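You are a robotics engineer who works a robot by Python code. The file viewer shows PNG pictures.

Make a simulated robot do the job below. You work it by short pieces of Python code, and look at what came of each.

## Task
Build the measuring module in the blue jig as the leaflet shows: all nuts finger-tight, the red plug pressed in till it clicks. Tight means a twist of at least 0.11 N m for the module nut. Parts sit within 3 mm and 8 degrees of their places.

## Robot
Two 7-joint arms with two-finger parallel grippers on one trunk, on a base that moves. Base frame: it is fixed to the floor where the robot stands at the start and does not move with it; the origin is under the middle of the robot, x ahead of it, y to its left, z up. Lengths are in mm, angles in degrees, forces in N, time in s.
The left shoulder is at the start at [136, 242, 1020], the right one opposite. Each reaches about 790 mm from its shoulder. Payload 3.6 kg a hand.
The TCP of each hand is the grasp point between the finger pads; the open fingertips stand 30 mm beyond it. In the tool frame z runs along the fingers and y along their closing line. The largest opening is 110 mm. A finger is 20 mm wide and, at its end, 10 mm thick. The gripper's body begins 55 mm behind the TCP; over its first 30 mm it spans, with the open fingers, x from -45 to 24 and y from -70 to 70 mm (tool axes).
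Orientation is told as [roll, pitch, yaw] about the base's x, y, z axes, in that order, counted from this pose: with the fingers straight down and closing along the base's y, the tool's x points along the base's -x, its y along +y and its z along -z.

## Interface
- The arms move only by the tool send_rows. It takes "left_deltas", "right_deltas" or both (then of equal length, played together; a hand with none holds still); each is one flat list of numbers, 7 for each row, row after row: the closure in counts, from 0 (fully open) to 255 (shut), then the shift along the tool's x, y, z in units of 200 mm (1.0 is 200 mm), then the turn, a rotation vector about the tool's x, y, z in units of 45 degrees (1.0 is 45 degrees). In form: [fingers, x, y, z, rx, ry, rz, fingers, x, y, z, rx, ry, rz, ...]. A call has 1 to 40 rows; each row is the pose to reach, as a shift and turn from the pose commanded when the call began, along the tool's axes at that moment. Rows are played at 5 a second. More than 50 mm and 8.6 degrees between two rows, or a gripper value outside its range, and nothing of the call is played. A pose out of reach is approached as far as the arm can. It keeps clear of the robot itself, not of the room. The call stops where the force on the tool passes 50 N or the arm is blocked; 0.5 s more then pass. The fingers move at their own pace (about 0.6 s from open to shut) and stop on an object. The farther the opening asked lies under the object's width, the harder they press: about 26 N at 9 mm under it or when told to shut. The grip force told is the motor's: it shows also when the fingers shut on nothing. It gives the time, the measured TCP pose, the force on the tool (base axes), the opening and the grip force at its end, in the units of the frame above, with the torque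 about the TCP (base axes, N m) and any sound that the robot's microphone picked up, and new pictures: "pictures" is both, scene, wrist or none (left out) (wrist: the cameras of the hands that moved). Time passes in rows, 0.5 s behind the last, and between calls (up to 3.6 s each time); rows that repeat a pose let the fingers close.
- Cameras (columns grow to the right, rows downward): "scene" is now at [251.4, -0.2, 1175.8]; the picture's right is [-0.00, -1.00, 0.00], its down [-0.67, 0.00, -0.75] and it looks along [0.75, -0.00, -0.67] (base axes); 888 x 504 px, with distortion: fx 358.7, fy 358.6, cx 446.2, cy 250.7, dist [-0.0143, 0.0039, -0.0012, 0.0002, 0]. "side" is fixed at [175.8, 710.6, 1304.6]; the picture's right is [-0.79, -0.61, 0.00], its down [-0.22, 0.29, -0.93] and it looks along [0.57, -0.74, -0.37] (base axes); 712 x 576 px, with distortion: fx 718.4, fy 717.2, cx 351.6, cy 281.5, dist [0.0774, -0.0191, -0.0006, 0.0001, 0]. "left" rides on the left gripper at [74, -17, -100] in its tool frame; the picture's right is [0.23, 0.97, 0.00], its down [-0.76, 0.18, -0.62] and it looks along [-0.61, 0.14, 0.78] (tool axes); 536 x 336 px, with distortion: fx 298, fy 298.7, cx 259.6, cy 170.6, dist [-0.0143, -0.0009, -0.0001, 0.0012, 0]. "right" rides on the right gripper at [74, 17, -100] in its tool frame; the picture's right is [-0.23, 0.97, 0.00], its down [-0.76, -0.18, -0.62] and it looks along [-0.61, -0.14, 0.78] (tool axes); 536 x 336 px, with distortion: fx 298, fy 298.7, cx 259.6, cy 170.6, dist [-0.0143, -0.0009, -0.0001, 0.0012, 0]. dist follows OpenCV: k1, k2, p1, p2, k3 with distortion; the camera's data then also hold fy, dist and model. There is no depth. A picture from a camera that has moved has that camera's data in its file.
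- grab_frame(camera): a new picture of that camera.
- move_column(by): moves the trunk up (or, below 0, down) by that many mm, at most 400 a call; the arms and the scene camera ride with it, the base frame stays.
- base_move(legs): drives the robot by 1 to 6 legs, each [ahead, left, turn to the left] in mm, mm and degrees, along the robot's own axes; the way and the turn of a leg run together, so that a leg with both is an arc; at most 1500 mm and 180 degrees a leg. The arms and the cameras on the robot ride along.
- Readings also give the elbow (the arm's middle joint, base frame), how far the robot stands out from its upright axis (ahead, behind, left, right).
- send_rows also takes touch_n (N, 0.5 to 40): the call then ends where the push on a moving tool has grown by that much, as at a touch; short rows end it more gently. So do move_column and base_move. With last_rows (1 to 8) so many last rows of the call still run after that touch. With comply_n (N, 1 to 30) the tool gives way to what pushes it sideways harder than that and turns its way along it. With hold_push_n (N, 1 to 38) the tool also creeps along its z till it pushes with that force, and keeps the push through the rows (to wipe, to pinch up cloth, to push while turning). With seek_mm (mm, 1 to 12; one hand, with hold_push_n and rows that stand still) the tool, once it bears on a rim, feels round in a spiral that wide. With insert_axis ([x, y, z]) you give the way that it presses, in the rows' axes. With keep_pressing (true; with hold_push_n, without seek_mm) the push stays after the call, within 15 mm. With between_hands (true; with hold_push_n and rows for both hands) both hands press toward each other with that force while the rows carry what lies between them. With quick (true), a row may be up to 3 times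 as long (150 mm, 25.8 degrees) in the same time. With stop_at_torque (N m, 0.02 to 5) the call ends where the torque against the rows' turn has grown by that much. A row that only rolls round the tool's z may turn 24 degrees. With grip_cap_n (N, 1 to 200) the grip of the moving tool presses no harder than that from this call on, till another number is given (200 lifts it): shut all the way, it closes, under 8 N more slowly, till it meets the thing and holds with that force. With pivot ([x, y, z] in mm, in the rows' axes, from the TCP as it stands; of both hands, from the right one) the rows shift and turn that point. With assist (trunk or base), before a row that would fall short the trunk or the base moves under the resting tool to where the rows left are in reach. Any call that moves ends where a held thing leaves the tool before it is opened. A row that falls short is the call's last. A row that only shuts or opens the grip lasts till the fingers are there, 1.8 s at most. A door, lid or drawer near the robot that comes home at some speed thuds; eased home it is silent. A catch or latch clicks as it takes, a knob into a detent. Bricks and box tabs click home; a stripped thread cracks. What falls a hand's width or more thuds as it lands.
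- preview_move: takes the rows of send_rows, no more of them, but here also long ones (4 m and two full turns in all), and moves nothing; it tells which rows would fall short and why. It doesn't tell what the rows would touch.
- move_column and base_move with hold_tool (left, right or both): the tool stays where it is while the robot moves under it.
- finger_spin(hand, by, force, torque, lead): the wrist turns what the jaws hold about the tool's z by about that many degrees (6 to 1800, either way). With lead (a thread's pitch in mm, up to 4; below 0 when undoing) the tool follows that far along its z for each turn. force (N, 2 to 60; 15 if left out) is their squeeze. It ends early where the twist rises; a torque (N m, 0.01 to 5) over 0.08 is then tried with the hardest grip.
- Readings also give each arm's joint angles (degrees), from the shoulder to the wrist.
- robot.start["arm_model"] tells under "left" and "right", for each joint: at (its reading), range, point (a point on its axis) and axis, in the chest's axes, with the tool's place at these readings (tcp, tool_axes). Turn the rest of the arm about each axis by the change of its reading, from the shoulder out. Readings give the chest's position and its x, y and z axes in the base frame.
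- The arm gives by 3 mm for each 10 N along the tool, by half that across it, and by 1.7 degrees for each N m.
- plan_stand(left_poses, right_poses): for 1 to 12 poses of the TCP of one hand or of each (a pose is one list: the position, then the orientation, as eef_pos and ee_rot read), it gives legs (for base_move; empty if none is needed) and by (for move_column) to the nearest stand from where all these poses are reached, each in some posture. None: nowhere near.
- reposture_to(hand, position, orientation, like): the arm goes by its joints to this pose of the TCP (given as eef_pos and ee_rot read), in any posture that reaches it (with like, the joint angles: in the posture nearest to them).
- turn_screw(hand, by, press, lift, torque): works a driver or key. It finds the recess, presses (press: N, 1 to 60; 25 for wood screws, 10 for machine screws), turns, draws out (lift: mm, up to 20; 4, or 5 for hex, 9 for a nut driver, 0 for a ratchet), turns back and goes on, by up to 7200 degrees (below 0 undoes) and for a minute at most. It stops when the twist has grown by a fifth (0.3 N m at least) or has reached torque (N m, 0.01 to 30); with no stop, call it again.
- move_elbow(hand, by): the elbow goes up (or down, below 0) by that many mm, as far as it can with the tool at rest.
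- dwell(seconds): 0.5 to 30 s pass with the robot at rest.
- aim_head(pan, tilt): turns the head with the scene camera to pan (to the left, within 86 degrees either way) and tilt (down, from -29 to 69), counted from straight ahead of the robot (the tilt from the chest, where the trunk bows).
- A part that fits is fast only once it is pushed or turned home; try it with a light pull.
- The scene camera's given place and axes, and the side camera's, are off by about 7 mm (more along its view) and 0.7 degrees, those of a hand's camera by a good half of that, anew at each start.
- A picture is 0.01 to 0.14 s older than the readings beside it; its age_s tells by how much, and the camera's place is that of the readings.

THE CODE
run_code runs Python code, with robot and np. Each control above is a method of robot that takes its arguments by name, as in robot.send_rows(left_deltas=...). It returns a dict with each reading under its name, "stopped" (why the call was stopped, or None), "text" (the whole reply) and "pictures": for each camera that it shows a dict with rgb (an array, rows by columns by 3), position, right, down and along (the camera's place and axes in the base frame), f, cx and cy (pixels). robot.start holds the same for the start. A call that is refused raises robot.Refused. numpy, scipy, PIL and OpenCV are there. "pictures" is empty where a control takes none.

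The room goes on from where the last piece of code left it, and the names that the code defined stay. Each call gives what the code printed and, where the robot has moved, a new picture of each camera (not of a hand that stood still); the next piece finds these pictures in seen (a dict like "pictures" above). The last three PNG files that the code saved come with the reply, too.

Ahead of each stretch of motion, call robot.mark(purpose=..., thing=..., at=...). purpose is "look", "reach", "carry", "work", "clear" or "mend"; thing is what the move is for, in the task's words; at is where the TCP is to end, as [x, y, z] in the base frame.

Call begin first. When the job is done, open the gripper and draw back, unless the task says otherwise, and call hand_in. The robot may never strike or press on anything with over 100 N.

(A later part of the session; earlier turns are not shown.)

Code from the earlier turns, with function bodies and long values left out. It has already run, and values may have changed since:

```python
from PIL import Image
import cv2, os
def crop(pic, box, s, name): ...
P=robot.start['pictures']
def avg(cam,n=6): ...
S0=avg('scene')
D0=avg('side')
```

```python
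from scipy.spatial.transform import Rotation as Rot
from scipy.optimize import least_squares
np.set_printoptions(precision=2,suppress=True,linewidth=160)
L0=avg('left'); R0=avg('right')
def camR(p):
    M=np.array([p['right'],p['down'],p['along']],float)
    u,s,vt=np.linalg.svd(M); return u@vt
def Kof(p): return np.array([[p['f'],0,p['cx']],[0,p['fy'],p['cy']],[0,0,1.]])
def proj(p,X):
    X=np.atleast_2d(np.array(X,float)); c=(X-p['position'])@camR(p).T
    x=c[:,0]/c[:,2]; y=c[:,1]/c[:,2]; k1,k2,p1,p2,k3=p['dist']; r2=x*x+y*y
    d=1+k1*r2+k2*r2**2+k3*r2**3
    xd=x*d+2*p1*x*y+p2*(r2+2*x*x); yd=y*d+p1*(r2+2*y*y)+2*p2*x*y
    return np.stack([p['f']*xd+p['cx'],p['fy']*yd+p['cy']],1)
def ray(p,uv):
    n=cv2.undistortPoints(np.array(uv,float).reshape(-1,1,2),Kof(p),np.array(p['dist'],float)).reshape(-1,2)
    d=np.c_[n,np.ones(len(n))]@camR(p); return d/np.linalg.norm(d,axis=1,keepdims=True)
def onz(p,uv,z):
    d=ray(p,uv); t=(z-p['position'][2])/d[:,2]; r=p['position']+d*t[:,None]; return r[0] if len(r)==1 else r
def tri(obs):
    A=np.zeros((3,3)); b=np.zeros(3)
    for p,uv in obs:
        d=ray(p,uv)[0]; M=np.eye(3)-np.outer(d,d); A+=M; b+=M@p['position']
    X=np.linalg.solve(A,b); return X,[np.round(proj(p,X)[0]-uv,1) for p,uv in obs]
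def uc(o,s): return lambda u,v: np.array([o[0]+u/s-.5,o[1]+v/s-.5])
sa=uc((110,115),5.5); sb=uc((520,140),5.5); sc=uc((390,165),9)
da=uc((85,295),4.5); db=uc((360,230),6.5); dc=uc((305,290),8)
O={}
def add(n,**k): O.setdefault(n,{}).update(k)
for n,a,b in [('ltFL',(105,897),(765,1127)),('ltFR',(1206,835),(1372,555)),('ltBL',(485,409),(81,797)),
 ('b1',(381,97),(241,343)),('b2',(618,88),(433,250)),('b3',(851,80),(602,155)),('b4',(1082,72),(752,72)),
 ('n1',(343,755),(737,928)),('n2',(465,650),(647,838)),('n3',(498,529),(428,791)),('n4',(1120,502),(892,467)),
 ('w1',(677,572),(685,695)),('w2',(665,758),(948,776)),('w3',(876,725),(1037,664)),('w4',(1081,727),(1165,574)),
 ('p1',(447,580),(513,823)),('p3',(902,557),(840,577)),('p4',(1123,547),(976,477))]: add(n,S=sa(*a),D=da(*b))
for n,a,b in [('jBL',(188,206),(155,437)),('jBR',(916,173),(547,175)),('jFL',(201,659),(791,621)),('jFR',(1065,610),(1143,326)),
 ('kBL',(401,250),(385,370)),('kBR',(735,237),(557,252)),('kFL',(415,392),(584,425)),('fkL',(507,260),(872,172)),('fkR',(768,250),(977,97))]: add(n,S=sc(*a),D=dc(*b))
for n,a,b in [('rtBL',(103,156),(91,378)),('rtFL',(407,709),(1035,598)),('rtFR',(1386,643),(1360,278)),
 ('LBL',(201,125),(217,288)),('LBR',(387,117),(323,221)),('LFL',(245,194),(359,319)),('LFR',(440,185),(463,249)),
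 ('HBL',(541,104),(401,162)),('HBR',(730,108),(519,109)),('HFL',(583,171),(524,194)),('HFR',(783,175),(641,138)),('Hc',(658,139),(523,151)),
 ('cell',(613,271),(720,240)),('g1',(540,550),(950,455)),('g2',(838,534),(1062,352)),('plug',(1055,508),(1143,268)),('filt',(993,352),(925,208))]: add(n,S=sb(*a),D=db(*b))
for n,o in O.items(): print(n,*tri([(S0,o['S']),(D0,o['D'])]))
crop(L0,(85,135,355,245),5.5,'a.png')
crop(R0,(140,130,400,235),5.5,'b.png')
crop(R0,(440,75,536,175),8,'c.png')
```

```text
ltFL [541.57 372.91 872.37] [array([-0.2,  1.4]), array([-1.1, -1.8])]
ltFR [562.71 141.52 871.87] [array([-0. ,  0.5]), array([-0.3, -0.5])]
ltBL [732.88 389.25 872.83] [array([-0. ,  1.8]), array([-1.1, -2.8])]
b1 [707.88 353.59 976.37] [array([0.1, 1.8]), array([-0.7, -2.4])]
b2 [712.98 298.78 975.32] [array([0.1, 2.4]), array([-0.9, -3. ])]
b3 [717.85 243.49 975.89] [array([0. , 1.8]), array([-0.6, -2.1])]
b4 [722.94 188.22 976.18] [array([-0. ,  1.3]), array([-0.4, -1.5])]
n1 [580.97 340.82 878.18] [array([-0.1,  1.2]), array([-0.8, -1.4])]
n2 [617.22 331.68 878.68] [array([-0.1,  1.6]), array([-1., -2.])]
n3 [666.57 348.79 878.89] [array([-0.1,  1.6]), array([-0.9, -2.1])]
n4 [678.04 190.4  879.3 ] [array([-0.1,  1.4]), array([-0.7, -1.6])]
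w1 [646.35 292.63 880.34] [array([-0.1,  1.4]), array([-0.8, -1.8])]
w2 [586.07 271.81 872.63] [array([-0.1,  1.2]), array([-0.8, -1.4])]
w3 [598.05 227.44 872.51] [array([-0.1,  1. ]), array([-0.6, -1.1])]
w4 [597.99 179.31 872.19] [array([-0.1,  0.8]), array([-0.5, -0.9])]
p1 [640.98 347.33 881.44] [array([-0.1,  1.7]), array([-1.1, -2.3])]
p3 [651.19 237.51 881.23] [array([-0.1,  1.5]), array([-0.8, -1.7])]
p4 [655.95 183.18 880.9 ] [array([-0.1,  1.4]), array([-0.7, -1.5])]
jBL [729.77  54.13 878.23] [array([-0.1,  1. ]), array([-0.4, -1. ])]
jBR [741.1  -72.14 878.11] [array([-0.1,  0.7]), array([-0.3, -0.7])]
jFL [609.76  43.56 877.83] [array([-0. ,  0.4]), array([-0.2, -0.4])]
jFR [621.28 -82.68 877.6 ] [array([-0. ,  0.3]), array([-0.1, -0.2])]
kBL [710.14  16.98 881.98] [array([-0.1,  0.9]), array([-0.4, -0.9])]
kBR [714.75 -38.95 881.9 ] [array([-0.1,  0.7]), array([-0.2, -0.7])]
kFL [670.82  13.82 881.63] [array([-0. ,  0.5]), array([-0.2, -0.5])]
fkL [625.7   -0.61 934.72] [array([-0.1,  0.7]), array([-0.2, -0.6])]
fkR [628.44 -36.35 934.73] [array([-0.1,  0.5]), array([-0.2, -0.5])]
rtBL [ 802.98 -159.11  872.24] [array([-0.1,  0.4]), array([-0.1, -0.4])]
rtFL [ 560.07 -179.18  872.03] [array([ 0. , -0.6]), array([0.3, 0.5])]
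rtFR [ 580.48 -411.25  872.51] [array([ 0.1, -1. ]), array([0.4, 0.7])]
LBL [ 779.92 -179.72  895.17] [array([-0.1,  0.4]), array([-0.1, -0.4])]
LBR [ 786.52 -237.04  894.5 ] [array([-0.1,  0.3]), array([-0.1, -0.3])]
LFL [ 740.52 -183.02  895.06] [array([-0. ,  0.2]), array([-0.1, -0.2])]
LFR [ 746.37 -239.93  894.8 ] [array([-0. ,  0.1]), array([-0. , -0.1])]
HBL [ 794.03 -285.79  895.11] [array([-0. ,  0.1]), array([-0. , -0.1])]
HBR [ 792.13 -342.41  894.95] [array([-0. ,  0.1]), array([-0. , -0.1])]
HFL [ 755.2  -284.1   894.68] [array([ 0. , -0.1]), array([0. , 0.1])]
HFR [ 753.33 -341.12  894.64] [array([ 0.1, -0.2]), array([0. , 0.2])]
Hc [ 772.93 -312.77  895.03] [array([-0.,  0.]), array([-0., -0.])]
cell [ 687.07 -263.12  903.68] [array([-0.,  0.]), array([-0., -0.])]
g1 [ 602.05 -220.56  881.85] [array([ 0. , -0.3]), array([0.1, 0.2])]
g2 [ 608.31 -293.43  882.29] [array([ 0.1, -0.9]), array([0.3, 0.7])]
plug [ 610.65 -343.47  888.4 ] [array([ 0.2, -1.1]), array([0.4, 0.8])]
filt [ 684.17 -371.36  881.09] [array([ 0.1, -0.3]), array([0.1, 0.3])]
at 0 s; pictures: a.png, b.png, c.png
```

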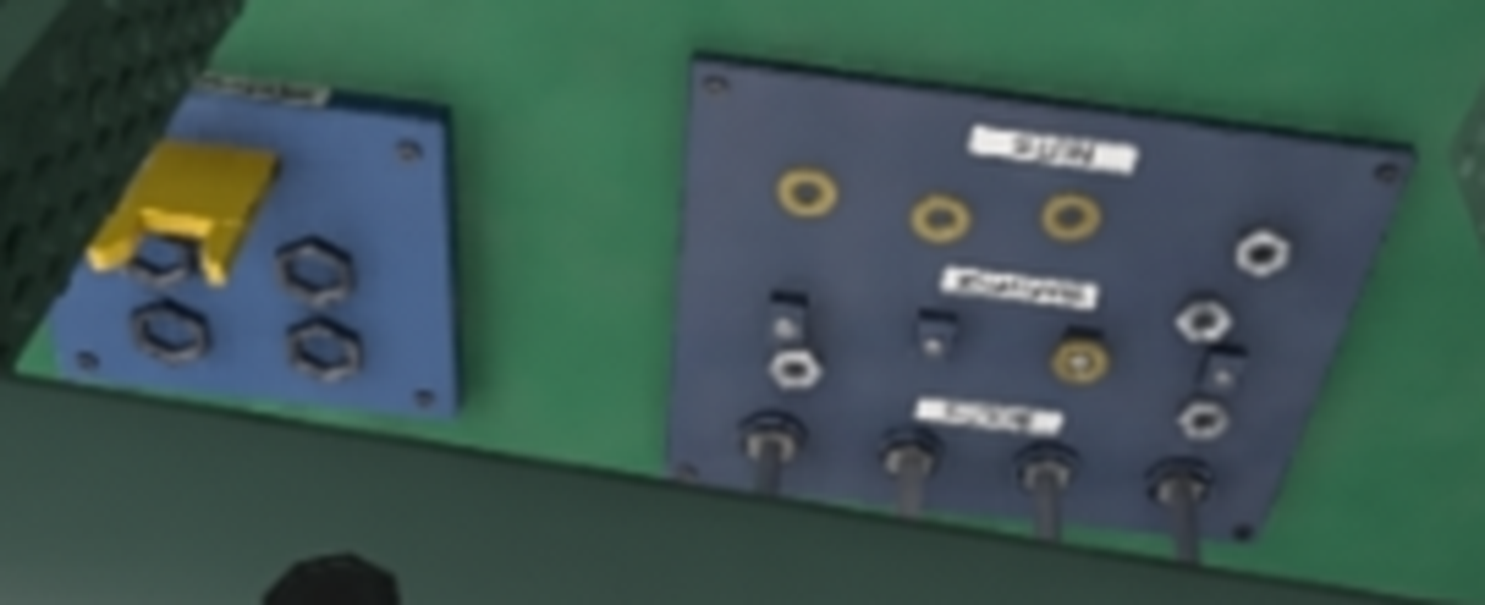

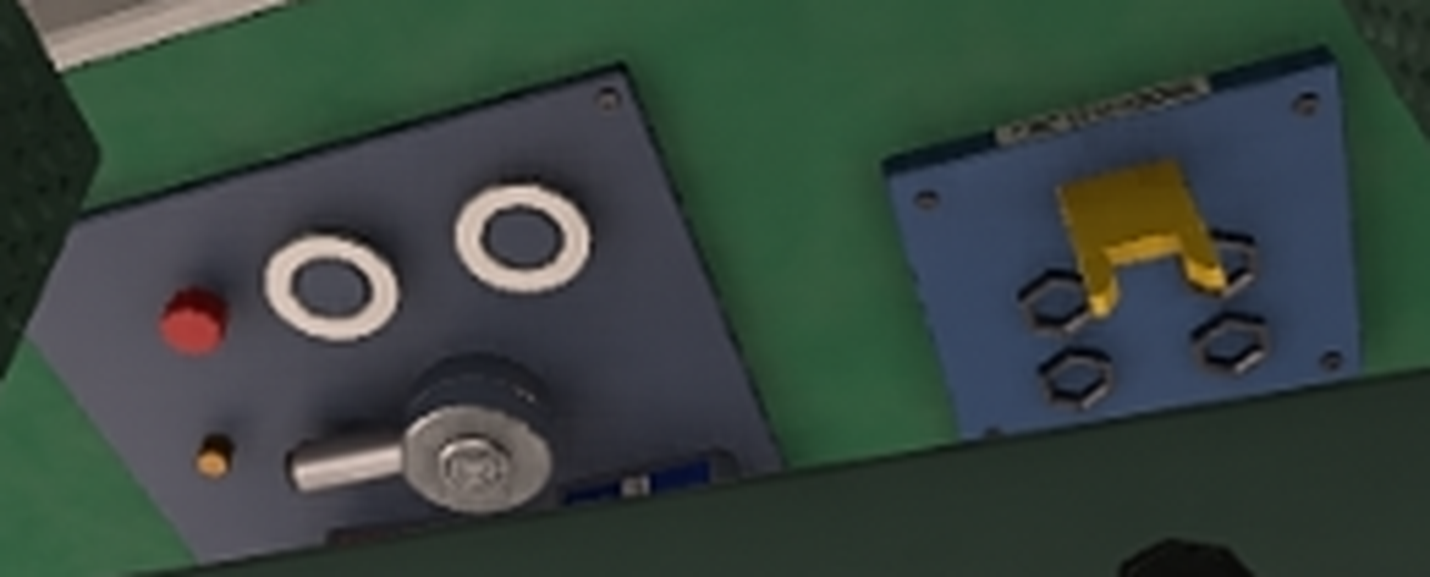

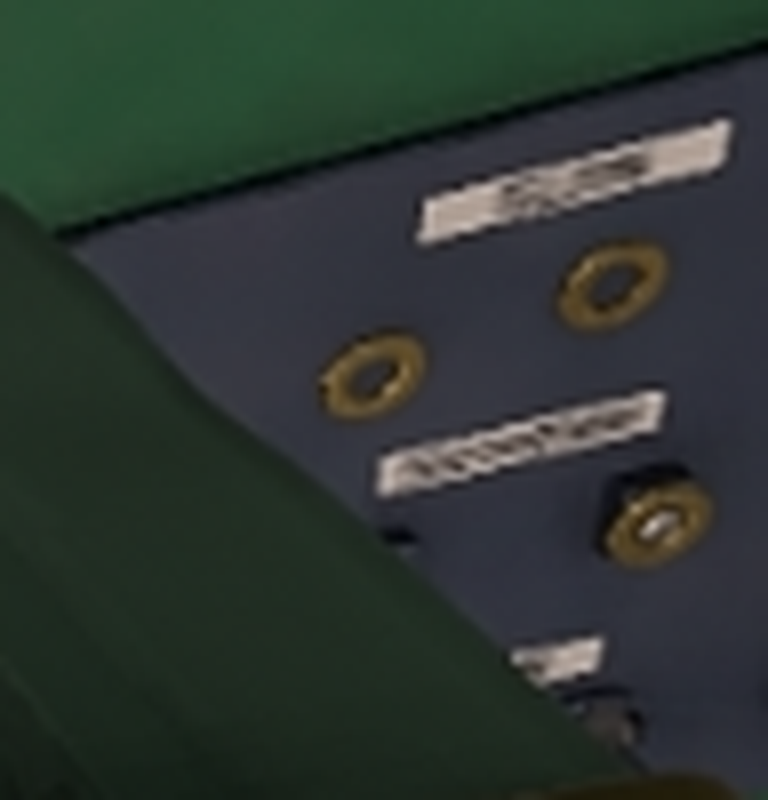

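```python
la=uc((85,135),5.5); rb=uc((140,130),5.5); rc=uc((440,75),8)
for n,a in dict(jFL=(408,151),jBL=(425,398),jBR=(87,360),kFL=(316,268),kBL=(325,348),kBR=(171,329),fkL=(216,274),fkR=(101,258),ltFR=(715,85),ltFL=(1386,174),ltBL=(1243,533),ltBR=(685,473),w4=(806,192),w3=(940,218),w2=(1070,217),w1=(1079,361),n1=(1262,254),n2=(1203,321),n3=(1202,421),n4=(795,370),p4=(786,327),p3=(933,345),p1=(1222,376)).items(): add(n,L=la(*a))
for n,a in dict(rtFL=(609,98),g1=(523,238),g2=(331,287),plug=(193,326),filt=(212,462),cell=(478,466),jFR=(926,200),jFL=(1306,104),jBL=(1331,361),kBR=(1075,378),kBL=(1231,343),kFR=(1058,301),fkR=(1101,305),fkL=(1213,281)).items(): add(n,R=rb(*a))
for n,a in dict(w3=(374,376),w2=(612,286),w1=(658,525)).items(): add(n,R=rc(*a))
add('kFR',D=dc(750,303)); add('ltBR',S=sa(1308,372))
PIC={'S':('scene',S0),'D':('side',D0),'L':('left',L0),'R':('right',R0)}
CAL={c:np.zeros(6) for c in ['scene','side','left','right']}
def fix(p,cam,e=None):
    e=CAL[cam] if e is None else e
    R=camR(p); q=dict(p); q['position']=p['position']+e[:3]@R
    R2=Rot.from_rotvec(np.radians(e[3:])).as_matrix().T@R
    q['right'],q['down'],q['along']=R2; return q
LEVEL=[['ltFL','ltFR','ltBL','ltBR','rtBL','rtFL','rtFR'],['jBL','jBR','jFL','jFR'],['kBL','kBR','kFL','kFR'],['b1','b2','b3','b4'],['n1','n2','n3','n4'],['w2','w3','w4'],['LBL','LBR','LFL','LFR'],['HBL','HBR','HFL','HFR']]
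PRI={}
X={}
def BA(verbose=True,sig=None):
    sig=sig or {}
    names=[n for n in O if len(O[n])>=2 or n in PRI]; cams=list(CAL); ix={n:i for i,n in enumerate(names)}
    x0=np.r_[np.concatenate([CAL[c] for c in cams]),np.concatenate([X[n] if n in X else (tri([(PIC[k][1],uv) for k,uv in O[n].items()])[0] if len(O[n])>1 else PRI[n][0]) for n in names])]
    byp={k:[n for n in names if k in O[n]] for k in PIC}
    def res(x,rep=False):
        e={c:x[6*i:6*i+6] for i,c in enumerate(cams)}; Pn=x[24:].reshape(-1,3); r=[]
        for k,(c,p) in PIC.items():
            if not byp[k]: continue
            d=proj(fix(p,c,e[c]),Pn[[ix[n] for n in byp[k]]])-np.array([O[n][k] for n in byp[k]])
            if rep: print(k,'rms',np.sqrt((d**2).mean()).round(2),[(n,np.round(q,1).tolist()) for n,q in zip(byp[k],d) if np.hypot(*q)>0.9])
            r.append(d.ravel()/sig.get(k,0.35))
        for c in cams:
            s=0.55 if c in('left','right') else 1
            r.append(e[c]/(np.array([4,4,6,.45,.45,.45])*s))
        for g in LEVEL:
            z=Pn[[ix[n] for n in g if n in ix],2]; r.append((z-z.mean())/0.15)
        for n,(m,s) in PRI.items(): r.append((Pn[ix[n]]-m)/s)
        return np.concatenate(r)
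    s=least_squares(res,x0,loss='soft_l1',f_scale=2)
    for i,c in enumerate(cams): CAL[c]=s.x[6*i:6*i+6]
    for n in names: X[n]=s.x[24+3*ix[n]:27+3*ix[n]]
    if verbose:
        res(s.x,True); print(CAL)
BA()
for n in X: print(n,X[n])
Sf=fix(S0,'scene')
print('table edge',onz(Sf,[[5,369],[444,335],[880,305]],864))
print('leaflet',onz(Sf,[[303,167],[536,151]],864))
lp=[[708,354,980,0,0,0],[723,188,1080,0,0,0],[581,341,900,0,0,0],[598,179,900,0,0,0],[715,-39,1080,0,0,30],[675,-42,980,0,0,-30],[715,-39,985,0,0,60],[715,-39,985,0,0,-60]]
rp=[[773,-313,910,0,0,0],[773,-313,1040,0,0,0],[602,-220,905,0,0,0],[610,-343,905,0,0,0],[692,-12,1040,0,0,0],[692,-12,930,0,0,0],[687,-263,910,0,0,90],[692,-12,930,0,0,-85]]
r=robot.plan_stand(left_poses=lp,right_poses=rp); print(r['text'])
```

```text
S rms 0.15 []
D rms 0.18 [('b2', [-0.0, -1.1])]
L rms 0.2 []
R rms 0.21 []
{'scene': array([ 1.42,  2.38, -0.26, -0.61,  0.23, -0.01]), 'side': array([ 2.49, -1.74, -0.17, -0.29,  0.26,  0.33]), 'left': array([ 1.7 ,  0.62, -1.5 , -0.17,  0.14, -0.41]), 'right': array([-0.27,  0.5 ,  4.02, -0.29, -0.18,  0.26])}
ltFL [538.62 369.39 867.88]
ltFR [557.81 137.98 867.84]
ltBL [730.14 385.17 867.83]
b1 [705.23 349.   971.53]
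b2 [709.17 294.24 971.38]
b3 [713.79 239.   971.46]
b4 [718.56 183.76 971.51]
n1 [577.81 337.15 874.11]
n2 [613.97 327.8  874.14]
n3 [663.66 344.69 874.14]
n4 [674.02 186.2  874.2 ]
w1 [642.81 288.65 875.81]
w2 [582.44 268.03 868.22]
w3 [593.99 223.7  868.22]
w4 [593.51 175.57 868.18]
p1 [637.85 343.32 876.61]
p3 [647.16 233.49 876.64]
p4 [651.48 179.15 876.35]
jBL [724.24  50.17 873.61]
jBR [734.48 -75.73 873.6 ]
jFL [604.26  40.15 873.62]
jFR [614.77 -85.66 873.6 ]
kBL [703.9   13.35 877.16]
kBR [708.2  -42.63 877.14]
kFL [664.73  10.26 877.15]
fkL [620.2   -4.12 930.78]
fkR [622.12 -39.19 931.08]
rtBL [ 794.89 -161.99  867.83]
rtFL [ 553.28 -181.77  867.86]
rtFR [ 572.86 -413.83  867.85]
LBL [ 772.1  -182.61  890.49]
LBR [ 777.45 -238.93  890.46]
LFL [ 732.9  -185.83  890.49]
LFR [ 738.   -242.13  890.48]
HBL [ 785.07 -287.8   890.54]
HBR [ 782.58 -343.8   890.54]
HFL [ 746.16 -285.72  890.53]
HFR [ 743.82 -342.2   890.53]
Hc [ 763.68 -314.32  890.73]
cell [ 678.15 -263.99  900.24]
g1 [ 594.97 -222.95  877.89]
g2 [ 600.53 -295.24  878.34]
plug [ 603.11 -346.14  883.7 ]
filt [ 675.39 -372.64  877.1 ]
ltBR [749.12 153.43 867.85]
kFR [669.3  -45.85 877.13]
table edge [[ 423.31  414.63  864.  ]
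 [ 461.87   -1.38  864.  ]
 [ 497.59 -487.64  864.  ]]
leaflet [[ 804.44  241.69  864.  ]
 [ 863.12 -172.03  864.  ]]
legs: [[225.0, -75.0, 0.0]]
by: 100.0
at 0 s; pictures: scene, side
```

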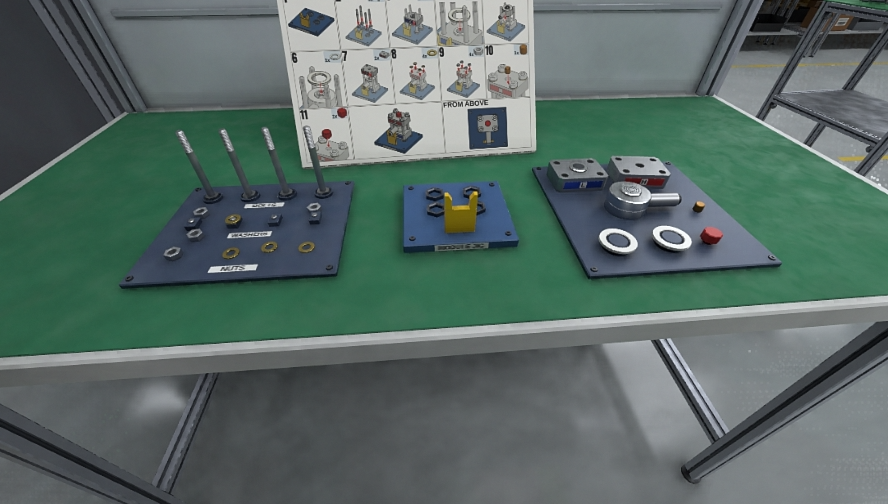

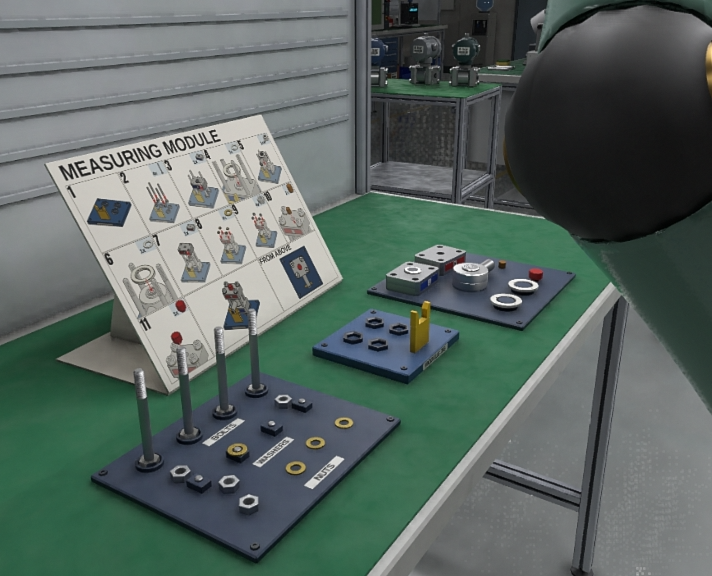

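```python
AM=robot.start['arm_model']
R_DOWN=np.diag([-1.,1,-1])
def Rof(rpy): return Rot.from_euler('xyz',rpy,degrees=True).as_matrix()@R_DOWN
def rpyof(R): return Rot.from_matrix(R@R_DOWN.T).as_euler('xyz',degrees=True)
def fk(h,q,cp,ca,pts=False):
    m=AM[h]; R=np.eye(3); t=np.zeros(3); J=[]
    for i in range(7):
        a=np.array(m['axis'][i]); a=a/np.linalg.norm(a); p=np.array(m['point'][i])
        J.append(R@p+t)
        Ri=Rot.from_rotvec(a*np.radians(q[i]-m['at'][i])).as_matrix()
        t=t+R@(p-Ri@p); R=R@Ri
    C=np.array(ca).T
    pos=C@(R@np.array(m['tcp'])+t)+cp; RR=C@R@np.array(m['tool_axes']).T
    if pts: return pos,RR,[C@j+cp for j in J]
    return pos,RR
st=robot.start
cp0=np.array(st['chest position']); ca0=st['chest axes']
for h in('left','right'):
    p,R,J=fk(h,st[h+'_joint angles'],cp0,ca0,True); print(p,rpyof(R),np.array(J))
def ik(h,pos,rpy,cp,ca,q0,w=0.002):
    Rt=Rof(rpy); rg=np.array(AM[h]['range']); q0=np.clip(q0,rg[:,0]+2.1,rg[:,1]-2.1)
    def f(q):
        p,R=fk(h,q,cp,ca); return np.r_[p-pos,300*Rot.from_matrix(R@Rt.T).as_rotvec(),w*(q-q0)]
    s=least_squares(f,q0,bounds=(rg[:,0]+2,rg[:,1]-2),max_nfev=60); return s.x,np.linalg.norm(s.fun[:6])
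for dx,dy in [(150,-30),(190,-30),(225,-75)]:
  for dz in [0,100]:
    print('stand',dx,dy,dz)
    cp=cp0+[dx,dy,dz]
    for h,ps in(('left',lp),('right',rp)):
        print(h,[round(ik(h,np.array(p[:3]),p[3:],cp,ca0,np.array(st[h+'_joint angles']))[1]) for p in ps])
```

```text
[ 308.27  162.14 1216.55] [-0.06  0.04  0.1 ] [[ 135.98  174.6  1020.9 ]
 [ 135.98  242.6  1020.9 ]
 [ 173.39  298.41 1086.16]
 [ 265.72  405.35 1255.17]
 [ 287.81  336.51 1319.23]
 [ 308.43  162.36 1406.58]
 [ 308.4   162.38 1351.59]]
[ 329.49 -109.73 1218.61] [-0.06  0.09  0.04] [[ 135.98 -172.8  1020.9 ]
 [ 135.98 -240.8  1020.9 ]
 [ 180.24 -284.03 1091.13]
 [ 287.3  -359.25 1268.45]
 [ 310.45 -287.29 1328.73]
 [ 329.79 -109.52 1408.64]
 [ 329.69 -109.58 1353.55]]
stand 150 -30 0
left [55, 29, 8, 0, 0, 4, 0, 107]
right [16, 57, 0, 0, 0, 0, 168, 0]
stand 150 -30 100
left [25, 0, 0, 0, 0, 0, 0, 77]
right [0, 24, 0, 0, 0, 0, 137, 0]
stand 190 -30 0
left [47, 13, 15, 0, 0, 0, 0, 87]
right [0, 41, 0, 0, 0, 0, 152, 0]
stand 190 -30 100
left [15, 0, 0, 0, 0, 0, 0, 56]
right [0, 7, 0, 0, 0, 0, 120, 0]
stand 225 -75 0
left [73, 19, 20, 4, 0, 0, 0, 74]
right [0, 11, 0, 0, 0, 0, 121, 0]
stand 225 -75 100
left [40, 0, 0, 10, 0, 0, 0, 40]
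right [0, 0, 0, 0, 0, 0, 83, 0]
at 0 s; pictures: none, as the robot has not moved
```

```python
rng=np.random.default_rng(0)
def sols(h,pos,rpy,cp,ca,n=14):
    rg=np.array(AM[h]['range']); out=[]
    for i in range(n):
        q0=rng.uniform(rg[:,0],rg[:,1]); q0[:4]=[rng.uniform(20,150),rng.uniform(10,70),rng.uniform(-90,20),80]
        q,e=ik(h,np.array(pos,float),rpy,cp,ca,q0)
        if e<1: out.append(q)
    return out
for cz in (1130,1250):
  cp=np.array([250,-20,cz]); ca=np.eye(3)
  for h,pos,yaw in(('right',[678,-264,910],90),('right',[686,-16,940],5),('left',[686,-16,1000],5)):
    print(cz,h,pos,yaw)
    for q in sols(h,pos,[0,0,yaw],cp,ca): print('   ',q.round(0),fk(h,q,cp,ca,True)[2][3].round(0))
```

```text
1130 right [678, -264, 910] 90
    [  64.   47.  -61.  106.  122. -130.   10.] [ 485. -471. 1040.]
    [  92.   50.  -98.  106.  120. -100.   -4.] [ 491. -483. 1134.]
    [  99.   49. -107.  106. -115.   94.  117.] [ 493. -480. 1156.]
    [  99.   49. -108.  106. -115.   93.  117.] [ 493. -479. 1158.]
    [  88.   50.  -93.  106. -125.  104.  113.] [ 490. -484. 1120.]
1130 right [686, -16, 940] 5
    [  94.   10.  -96.   84. -117.  103. -143.] [ 581. -285. 1151.]
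    [  95.    9.  -97.   84.  127. -102.  101.] [ 581. -285. 1156.]
    [  94.   10.  -96.   84.  127. -103.  102.] [ 581. -285. 1150.]
    [ 105.    7. -111.   84.  133.  -87.   93.] [ 574. -273. 1204.]
    [  77.    8.  -73.   84.  123. -130.  115.] [ 576. -277. 1069.]
    [  72.    6.  -66.   84.  123. -141.  120.] [ 571. -268. 1045.]
1130 left [686, -16, 1000] 5
    [ 111.    9. -108.   85.  -96.   94. -133.] [ 564.  243. 1235.]
    [ 108.   10. -104.   85. -101.   98. -134.] [ 568.  246. 1222.]
    [  84.    9.  -71.   85.  134. -137.  130.] [ 581.  241. 1108.]
    [ 134.   -7. -141.   85.  -46.   67. -145.] [ 507.  166. 1326.]
    [  83.    8.  -69.   85.  134. -140.  133.] [ 581.  239. 1101.]
    [  88.   10.  -76.   85.  133. -130.  126.] [ 582.  246. 1126.]
    [ 100.   11.  -92.   85. -116.  110. -137.] [ 577.  252. 1183.]
1250 right [678, -264, 910] 90
    [  87.   45. -114.   99. -118.   76.  125.] [ 509. -462. 1227.]
    [  61.   47.  -79.   99.  100. -100.   -8.] [ 478. -469. 1143.]
    [  85.   45. -111.   99. -120.   79.  123.] [ 506. -465. 1219.]
    [ 27. -21.  21.  99.  83. 155.  -2.] [ 427. -160.  999.]
    [  56.   46.  -72.   99.  100. -105.   -7.] [ 472. -466. 1127.]
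    [  60.   46.  -76.   99. -143.  102.  109.] [ 476. -468. 1138.]
    [ 27. -21.  21.  99.  83. 155.  -2.] [ 427. -160.  999.]
    [  66.   47.  -85.   99. -137.   96.  114.] [ 484. -471. 1159.]
    [  54.   45.  -69.   99. -149.  107.  105.] [ 470. -464. 1120.]
    [  66.   47.  -84.   99. -138.   97.  113.] [ 483. -471. 1157.]
    [  42.   40.  -51.   99.   98. -121.   -5.] [ 454. -446. 1076.]
1250 right [686, -16, 940] 5
    [ 105.   -6. -138.   80.  -73.   56. -134.] [ 572. -211. 1312.]
    [ 33. -21. -21.  80. 103. 162. 130.] [ 447. -140. 1023.]
    [ 78.   8. -96.  80. 109. -96.  97.] [ 575. -278. 1185.]
    [ 101.   -2. -131.   80.  -84.   62. -132.] [ 578. -230. 1293.]
    [  49.   -0.  -53.   80.   93. -140.  105.] [ 515. -238. 1057.]
    [  60.    6.  -71.   80.  100. -122.  103.] [ 546. -268. 1103.]
    [  86.    7. -107.   80. -116.   86. -136.] [ 581. -271. 1218.]
    [ 42.  -6. -42.  80. 143. 151. 160.] [ 493. -210. 1036.]
    [  87.    7. -108.   80. -114.   85. -136.] [ 581. -270. 1223.]
    [  70.    8.  -84.   80.  104. -108.  100.] [ 564. -278. 1145.]
1250 left [686, -16, 1000] 5
    [  61.    6.  -62.   85.  111. -140.  125.] [ 551.  228. 1113.]
    [  78.   11.  -85.   85.  114. -112.  115.] [ 575.  251. 1188.]
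    [  94.    9. -107.   85. -110.   89. -127.] [ 582.  244. 1265.]
    [  59.    4.  -58.   85.  111. -145.  127.] [ 545.  221. 1101.]
    [  81.   11.  -89.   85.  116. -107.  113.] [ 578.  252. 1203.]
    [  59.    4.  -58.   85.  111. -145.  127.] [ 545.  221. 1102.]
    [  72.   10.  -77.   85.  113. -120.  118.] [ 569.  247. 1162.]
    [  59.    4.  -58.   85.  111. -146.  127.] [ 544.  220. 1100.]
    [  65.    7.  -67.   85.  111. -133.  122.] [ 557.  235. 1127.]
    [  78.   11.  -84.   85. -139.  112. -139.] [ 575.  251. 1186.]
at 0 s; pictures: none, as the robot has not moved
```

```python
ST=dict(robot.start)
def upd(r):
    ST.update({k:v for k,v in r.items() if k not in('pictures',)}); return r
robot.mark(purpose='reach',thing='bolts',at=[310,161,1335])
r=upd(robot.move_column(by=120)); print(r['text'])
```

```text
t: 2.0
left_eef_pos: [310.6, 160.2, 1333.1]
left_ee_rot: [-0.1, -0.2, 0.0]
left_wrist_force: [0.6, 0.6, -1.2]
left_torque: [0.01, -0.02, 0.02]
left_opening: 110.1
left_grasp_force: 0.0
left_joint angles: [164.4, 34.8, -95.4, 94.9, -94.3, 150.1, -171.2]
left_elbow: [209.6, 393.3, 1384.4]
right_eef_pos: [331.1, -111.5, 1337.4]
right_ee_rot: [0.0, 0.0, 0.0]
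right_wrist_force: [-0.3, 0.0, 0.4]
right_torque: [-0.03, 0.03, -0.02]
right_opening: 110.0
right_grasp_force: 0.0
right_joint angles: [161.3, 25.7, -94.2, 87.9, -92.3, 145.8, -166.8]
right_elbow: [233.4, -349.2, 1398.5]
trunk travel left (down, up): [-260.0, 503.0]
robot x, y, heading: [-1.3, 1.3, 0.1]
stands out: [382.0, 270.0, 463.0, 417.0]
chest position: [68.2, 0.9, 1145.2]
chest axes: [[0.9823, 0.0, -0.1871], [0.0, 1.0, 0.0], [0.1871, 0.0, 0.9823]]
head pan, tilt: [-0.1, 41.7]
at 2 s; pictures: scene, right, left, side
```

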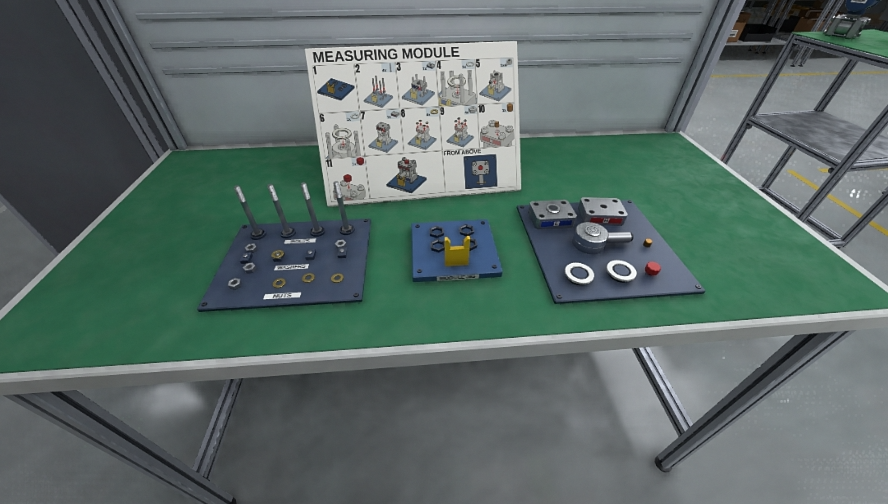

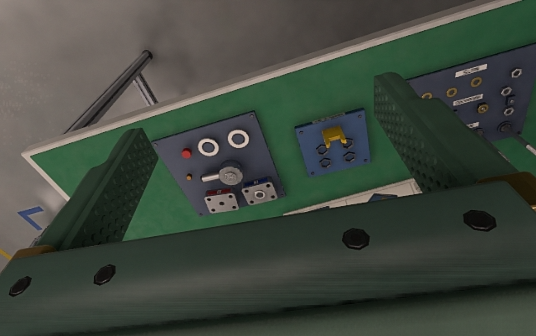

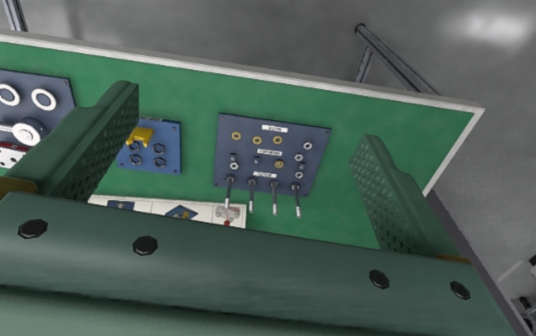

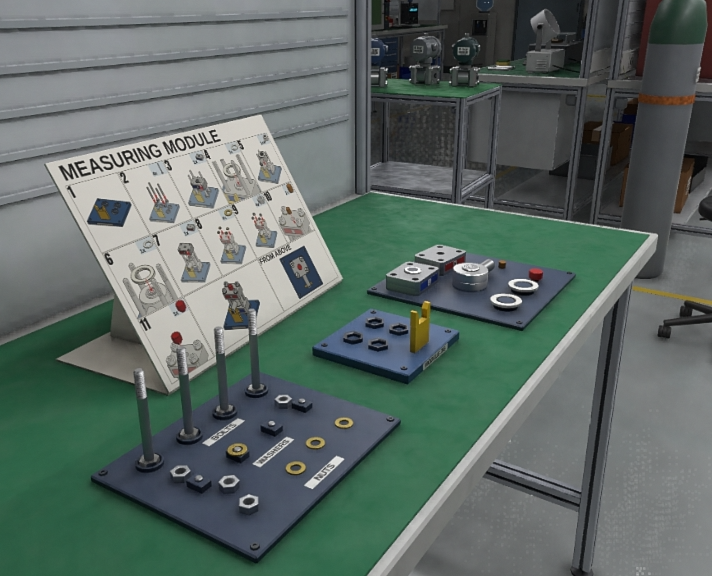

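```python
S1=avg('scene'); L1=avg('left'); R1=avg('right')
cp1=np.array(ST['chest position']); ca1=ST['chest axes']
lp=[[705,349,980,0,0,0],[705,349,1080,0,0,0],[718,184,1080,0,0,0],[578,337,900,0,0,0],[593,175,900,0,0,0],[708,-43,1080,0,0,-25],[669,-46,980,0,0,30],[708,-43,985,0,0,-90],[708,-43,985,0,0,20]]
rp=[[764,-314,910,0,0,-3],[764,-314,1050,0,0,-3],[595,-223,905,0,0,0],[603,-346,905,0,0,0],[686,-16,1050,0,0,5],[686,-16,930,0,0,5],[678,-264,910,0,0,90],[678,-264,1050,0,0,60]]
qb={'left':np.array([85,20,-85,90,120,-115,100.]),'right':np.array([85,20,-85,90,120,-115,80.])}
for dx,dy in [(170,-20),(200,-20)]:
    print('stand',dx,dy); cp=cp1+[dx,dy,0]
    for h,ps in(('left',lp),('right',rp)):
        for p in ps:
            q,e=ik(h,np.array(p[:3]),p[3:],cp,ca1,qb[h]); print(h,p,q.round(0),round(e))
r=robot.plan_stand(left_poses=lp,right_poses=rp); print(r['text'])
crop(S1,(300,35,530,210),6,'a.png')
```

```text
stand 170 -20
left [705, 349, 980, 0, 0, 0] [  92.   58.  -73.   90.  129. -124.   75.] 0
left [705, 349, 1080, 0, 0, 0] [ 110.   55.  -79.   85.  147. -139.   84.] 0
left [718, 184, 1080, 0, 0, 0] [ 111.   36.  -82.   86.  146. -132.  100.] 0
left [578, 337, 900, 0, 0, 0] [  82.   76.  -79.  122.  115. -104.   77.] 0
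left [593, 175, 900, 0, 0, 0] [  85.   49.  -82.  122.  116. -112.  108.] 0
left [708, -43, 1080, 0, 0, -25] [ 109.    0.  -76.   64.  141. -134.   90.] 0
left [669, -46, 980, 0, 0, 30] [ 105.    6.  -90.   82.  130. -111.  142.] 0
left [708, -43, 985, 0, 0, -90] [  93.    1.  -71.   70.  124. -132.   24.] 0
left [708, -43, 985, 0, 0, 20] [ 103.    3.  -86.   70.  129. -116.  126.] 0
right [764, -314, 910, 0, 0, -3] [  89.   41.  -78.   75.  117. -112.   72.] 0
right [764, -314, 1050, 0, 0, -3] [ 107.   40.  -82.   72.  138. -129.   82.] 0
right [595, -223, 905, 0, 0, 0] [  92.   51.  -89.  122.  116. -107.  105.] 0
right [603, -346, 905, 0, 0, 0] [  84.   69.  -80.  118.  117. -107.   83.] 0
right [686, -16, 1050, 0, 0, 5] [ 111.    8.  -86.   78.  140. -120.  107.] 0
right [686, -16, 930, 0, 0, 5] [  95.    9.  -86.   81.  121. -112.  103.] 0
right [678, -264, 910, 0, 0, 90] [  76.   46.  -64.  102.  119. -125.    5.] 0
right [678, -264, 1050, 0, 0, 60] [ 101.   47.  -73.  100.  145. -137.   45.] 0
stand 200 -20
left [705, 349, 980, 0, 0, 0] [  92.   63.  -73.   98.  130. -123.   78.] 0
left [705, 349, 1080, 0, 0, 0] [ 111.   60.  -80.   93.  149. -138.   87.] 0
left [718, 184, 1080, 0, 0, 0] [ 111.   40.  -81.   94.  148. -132.  105.] 0
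left [578, 337, 900, 0, 0, 0] [  83.   81.  -81.  128.  114. -102.   79.] 0
left [593, 175, 900, 0, 0, 0] [  85.   51.  -83.  129.  116. -112.  113.] 0
left [708, -43, 1080, 0, 0, -25] [ 111.    4.  -80.   74.  144. -130.   94.] 0
left [669, -46, 980, 0, 0, 30] [ 106.    8.  -91.   89.  130. -109.  147.] 0
left [708, -43, 985, 0, 0, -90] [  91.    3.  -71.   79.  127. -135.   33.] 0
left [708, -43, 985, 0, 0, 20] [ 104.    6.  -88.   80.  130. -114.  131.] 0
right [764, -314, 910, 0, 0, -3] [  88.   46.  -78.   85.  118. -112.   77.] 0
right [764, -314, 1050, 0, 0, -3] [ 108.   45.  -83.   83.  140. -128.   87.] 0
right [595, -223, 905, 0, 0, 0] [  93.   53.  -90.  129.  115. -106.  109.] 0
right [603, -346, 905, 0, 0, 0] [  84.   73.  -81.  125.  116. -106.   85.] 0
right [686, -16, 1050, 0, 0, 5] [ 112.   10.  -87.   86.  141. -118.  112.] 0
right [686, -16, 930, 0, 0, 5] [  96.   11.  -88.   89.  121. -111.  109.] 0
right [678, -264, 910, 0, 0, 90] [  75.   50.  -65.  110.  120. -124.    9.] 0
right [678, -264, 1050, 0, 0, 60] [ 102.   50.  -73.  107.  147. -135.   49.] 0
legs: [[225.0, -75.0, 0.0]]
by: 0.0
at 2 s; pictures: scene, side, a.png
```

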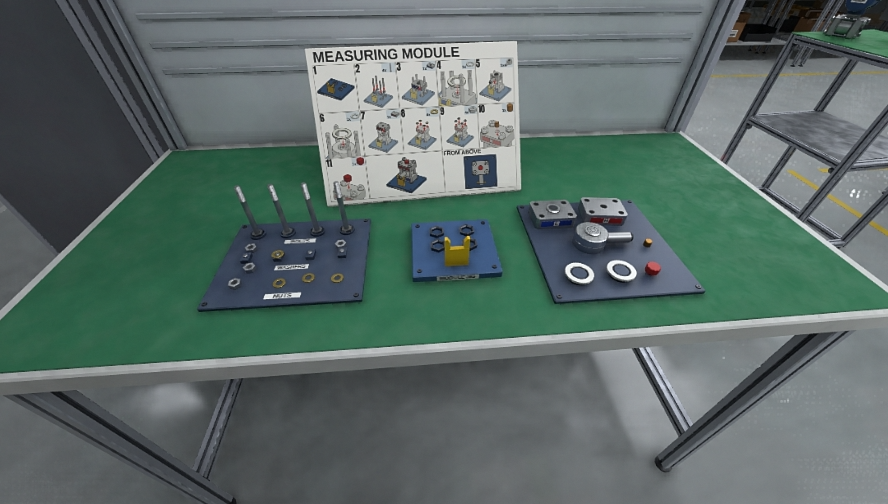

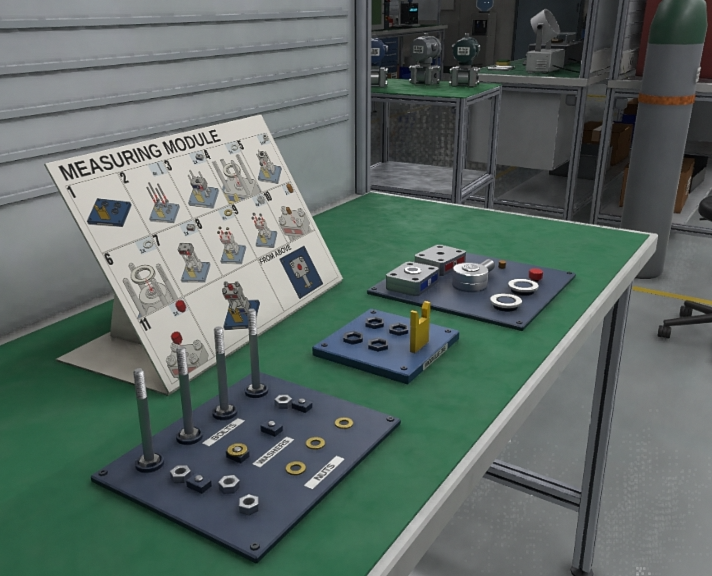

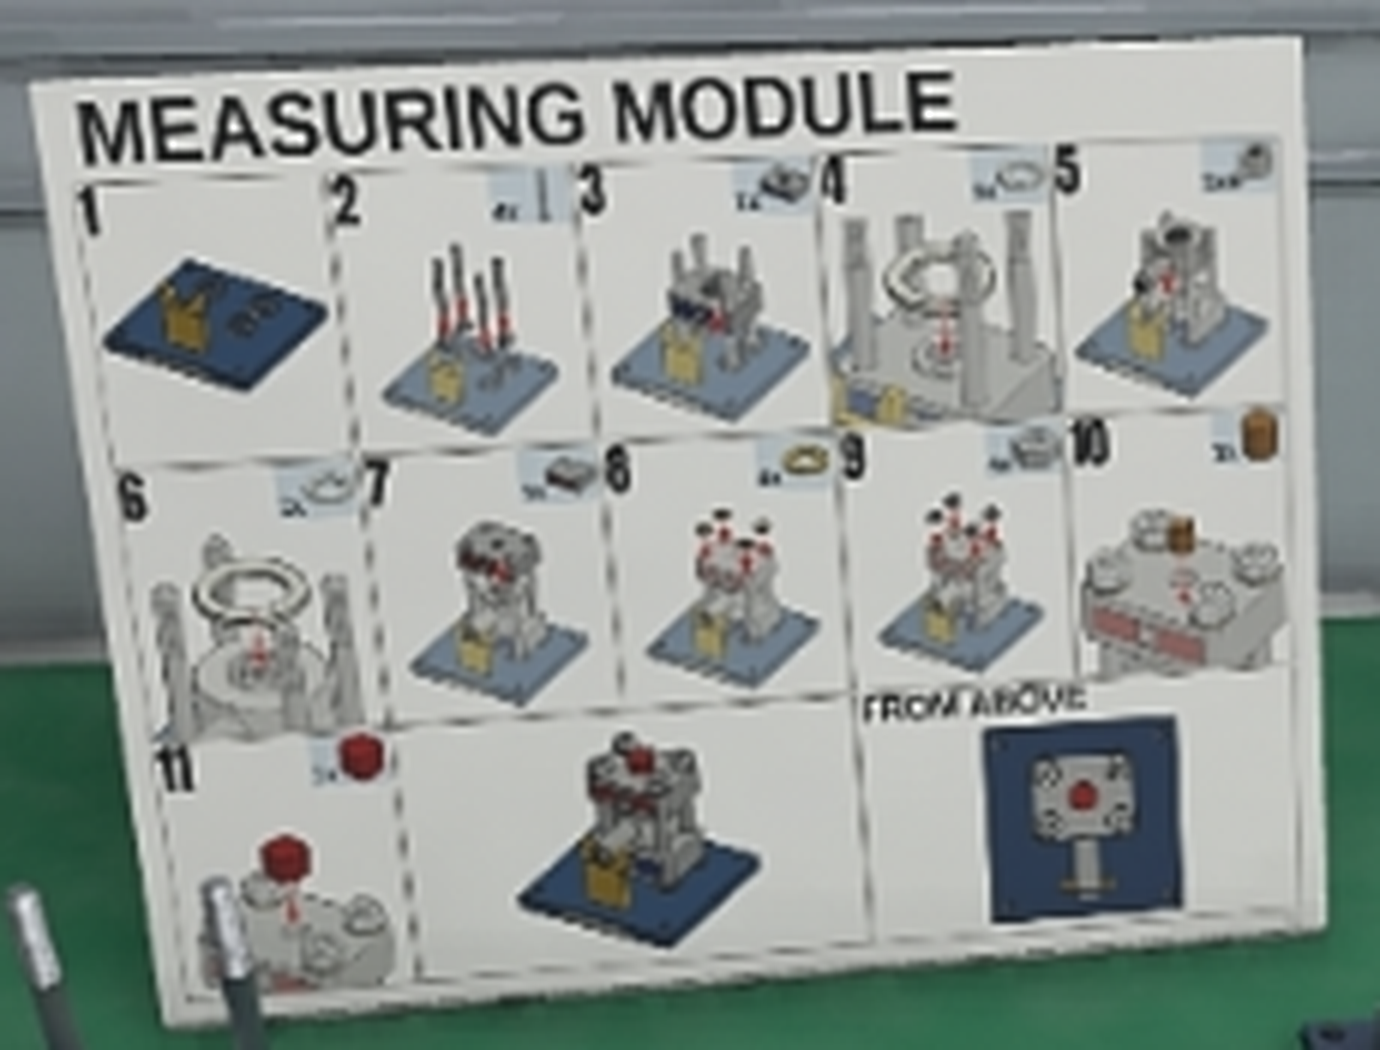

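```python
for p in lp: print('L',p,robot.plan_stand(left_poses=[p])['text'].replace('\n',' '))
for p in rp: print('R',p,robot.plan_stand(right_poses=[p])['text'].replace('\n',' '))
print(robot.plan_stand(left_poses=lp)['text'],robot.plan_stand(right_poses=rp)['text'])
```

```text
L [705, 349, 980, 0, 0, 0] legs: [[150.0, 0.0, 0.0]] by: 0.0
L [705, 349, 1080, 0, 0, 0] legs: [[150.0, 75.0, 0.0]] by: 0.0
L [718, 184, 1080, 0, 0, 0] legs: [[225.0, 0.0, 0.0]] by: 0.0
L [578, 337, 900, 0, 0, 0] legs: [] by: -100.0
L [593, 175, 900, 0, 0, 0] legs: [] by: -100.0
L [708, -43, 1080, 0, 0, -25] legs: [[225.0, -75.0, 0.0]] by: 0.0
L [669, -46, 980, 0, 0, 30] legs: [[150.0, -75.0, 0.0]] by: 0.0
L [708, -43, 985, 0, 0, -90] legs: [[225.0, -75.0, 0.0]] by: 0.0
L [708, -43, 985, 0, 0, 20] legs: [[225.0, -75.0, 0.0]] by: 0.0
R [764, -314, 910, 0, 0, -3] legs: [[225.0, 0.0, 0.0]] by: 0.0
R [764, -314, 1050, 0, 0, -3] legs: [[225.0, 0.0, 0.0]] by: 0.0
R [595, -223, 905, 0, 0, 0] legs: [] by: -100.0
R [603, -346, 905, 0, 0, 0] legs: [[75.0, 0.0, 0.0]] by: 0.0
R [686, -16, 1050, 0, 0, 5] legs: [[150.0, 75.0, 0.0]] by: 0.0
R [686, -16, 930, 0, 0, 5] legs: [[150.0, 75.0, 0.0]] by: 0.0
R [678, -264, 910, 0, 0, 90] legs: [[75.0, 0.0, 0.0]] by: -100.0
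R [678, -264, 1050, 0, 0, 60] legs: [[150.0, 0.0, 0.0]] by: 0.0
legs: [[225.0, -75.0, 0.0]]
by: 0.0 legs: [[225.0, 0.0, 0.0]]
by: 0.0
at 2 s; pictures: scene, side
```

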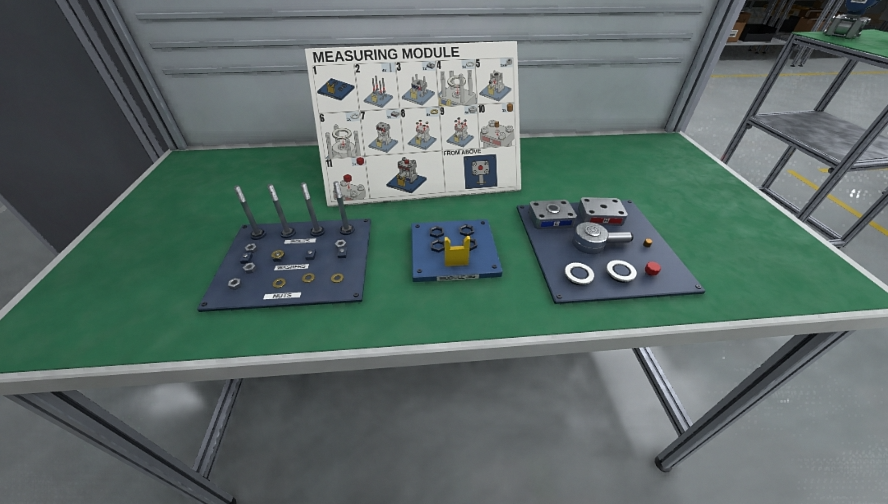

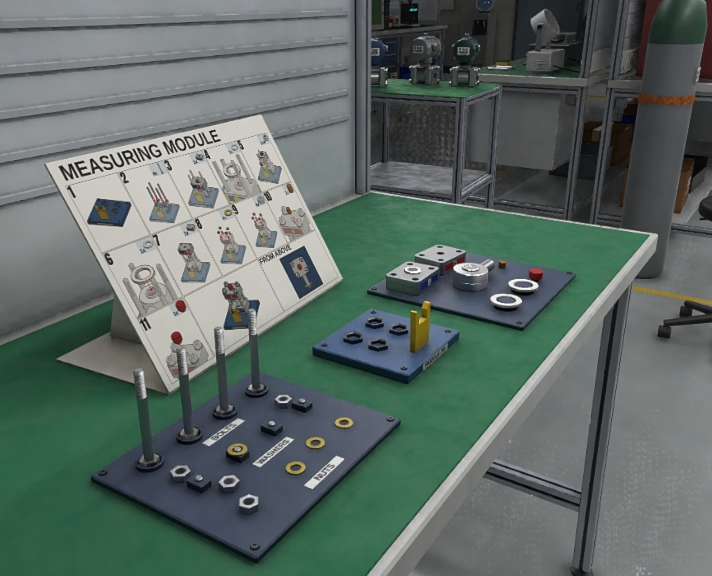

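```python
robot.mark(purpose='reach',thing='bolts',at=[520,125,1333])
r=upd(robot.base_move(legs=[[210,-35,0]])); print(r['text'])
```

```text
t: 5.2
left_eef_pos: [517.7, 125.7, 1336.5]
left_ee_rot: [-0.1, -0.1, 0.0]
left_wrist_force: [0.3, -0.1, 0.7]
left_torque: [0.01, 0.01, 0.01]
left_opening: 110.1
left_grasp_force: 0.0
left_joint angles: [164.6, 34.7, -95.6, 94.7, -94.4, 150.4, -171.6]
left_elbow: [420.7, 362.3, 1386.5]
right_eef_pos: [537.4, -146.0, 1337.5]
right_ee_rot: [0.0, 0.0, 0.1]
right_wrist_force: [0.3, 0.8, 0.3]
right_torque: [0.01, 0.0, 0.05]
right_opening: 110.0
right_grasp_force: 0.1
right_joint angles: [161.4, 25.7, -94.3, 87.7, -92.4, 146.0, -167.1]
right_elbow: [438.9, -384.2, 1399.2]
trunk travel left (down, up): [-260.0, 503.0]
robot x, y, heading: [207.9, -38.5, -0.1]
stands out: [382.0, 318.0, 463.0, 416.0]
chest position: [276.2, -35.2, 1147.4]
chest axes: [[0.9826, -0.0001, -0.186], [0.0001, 1.0, -0.0001], [0.186, 0.0001, 0.9826]]
head pan, tilt: [-0.1, 41.7]
at 5 s; pictures: scene, right, left, side
```

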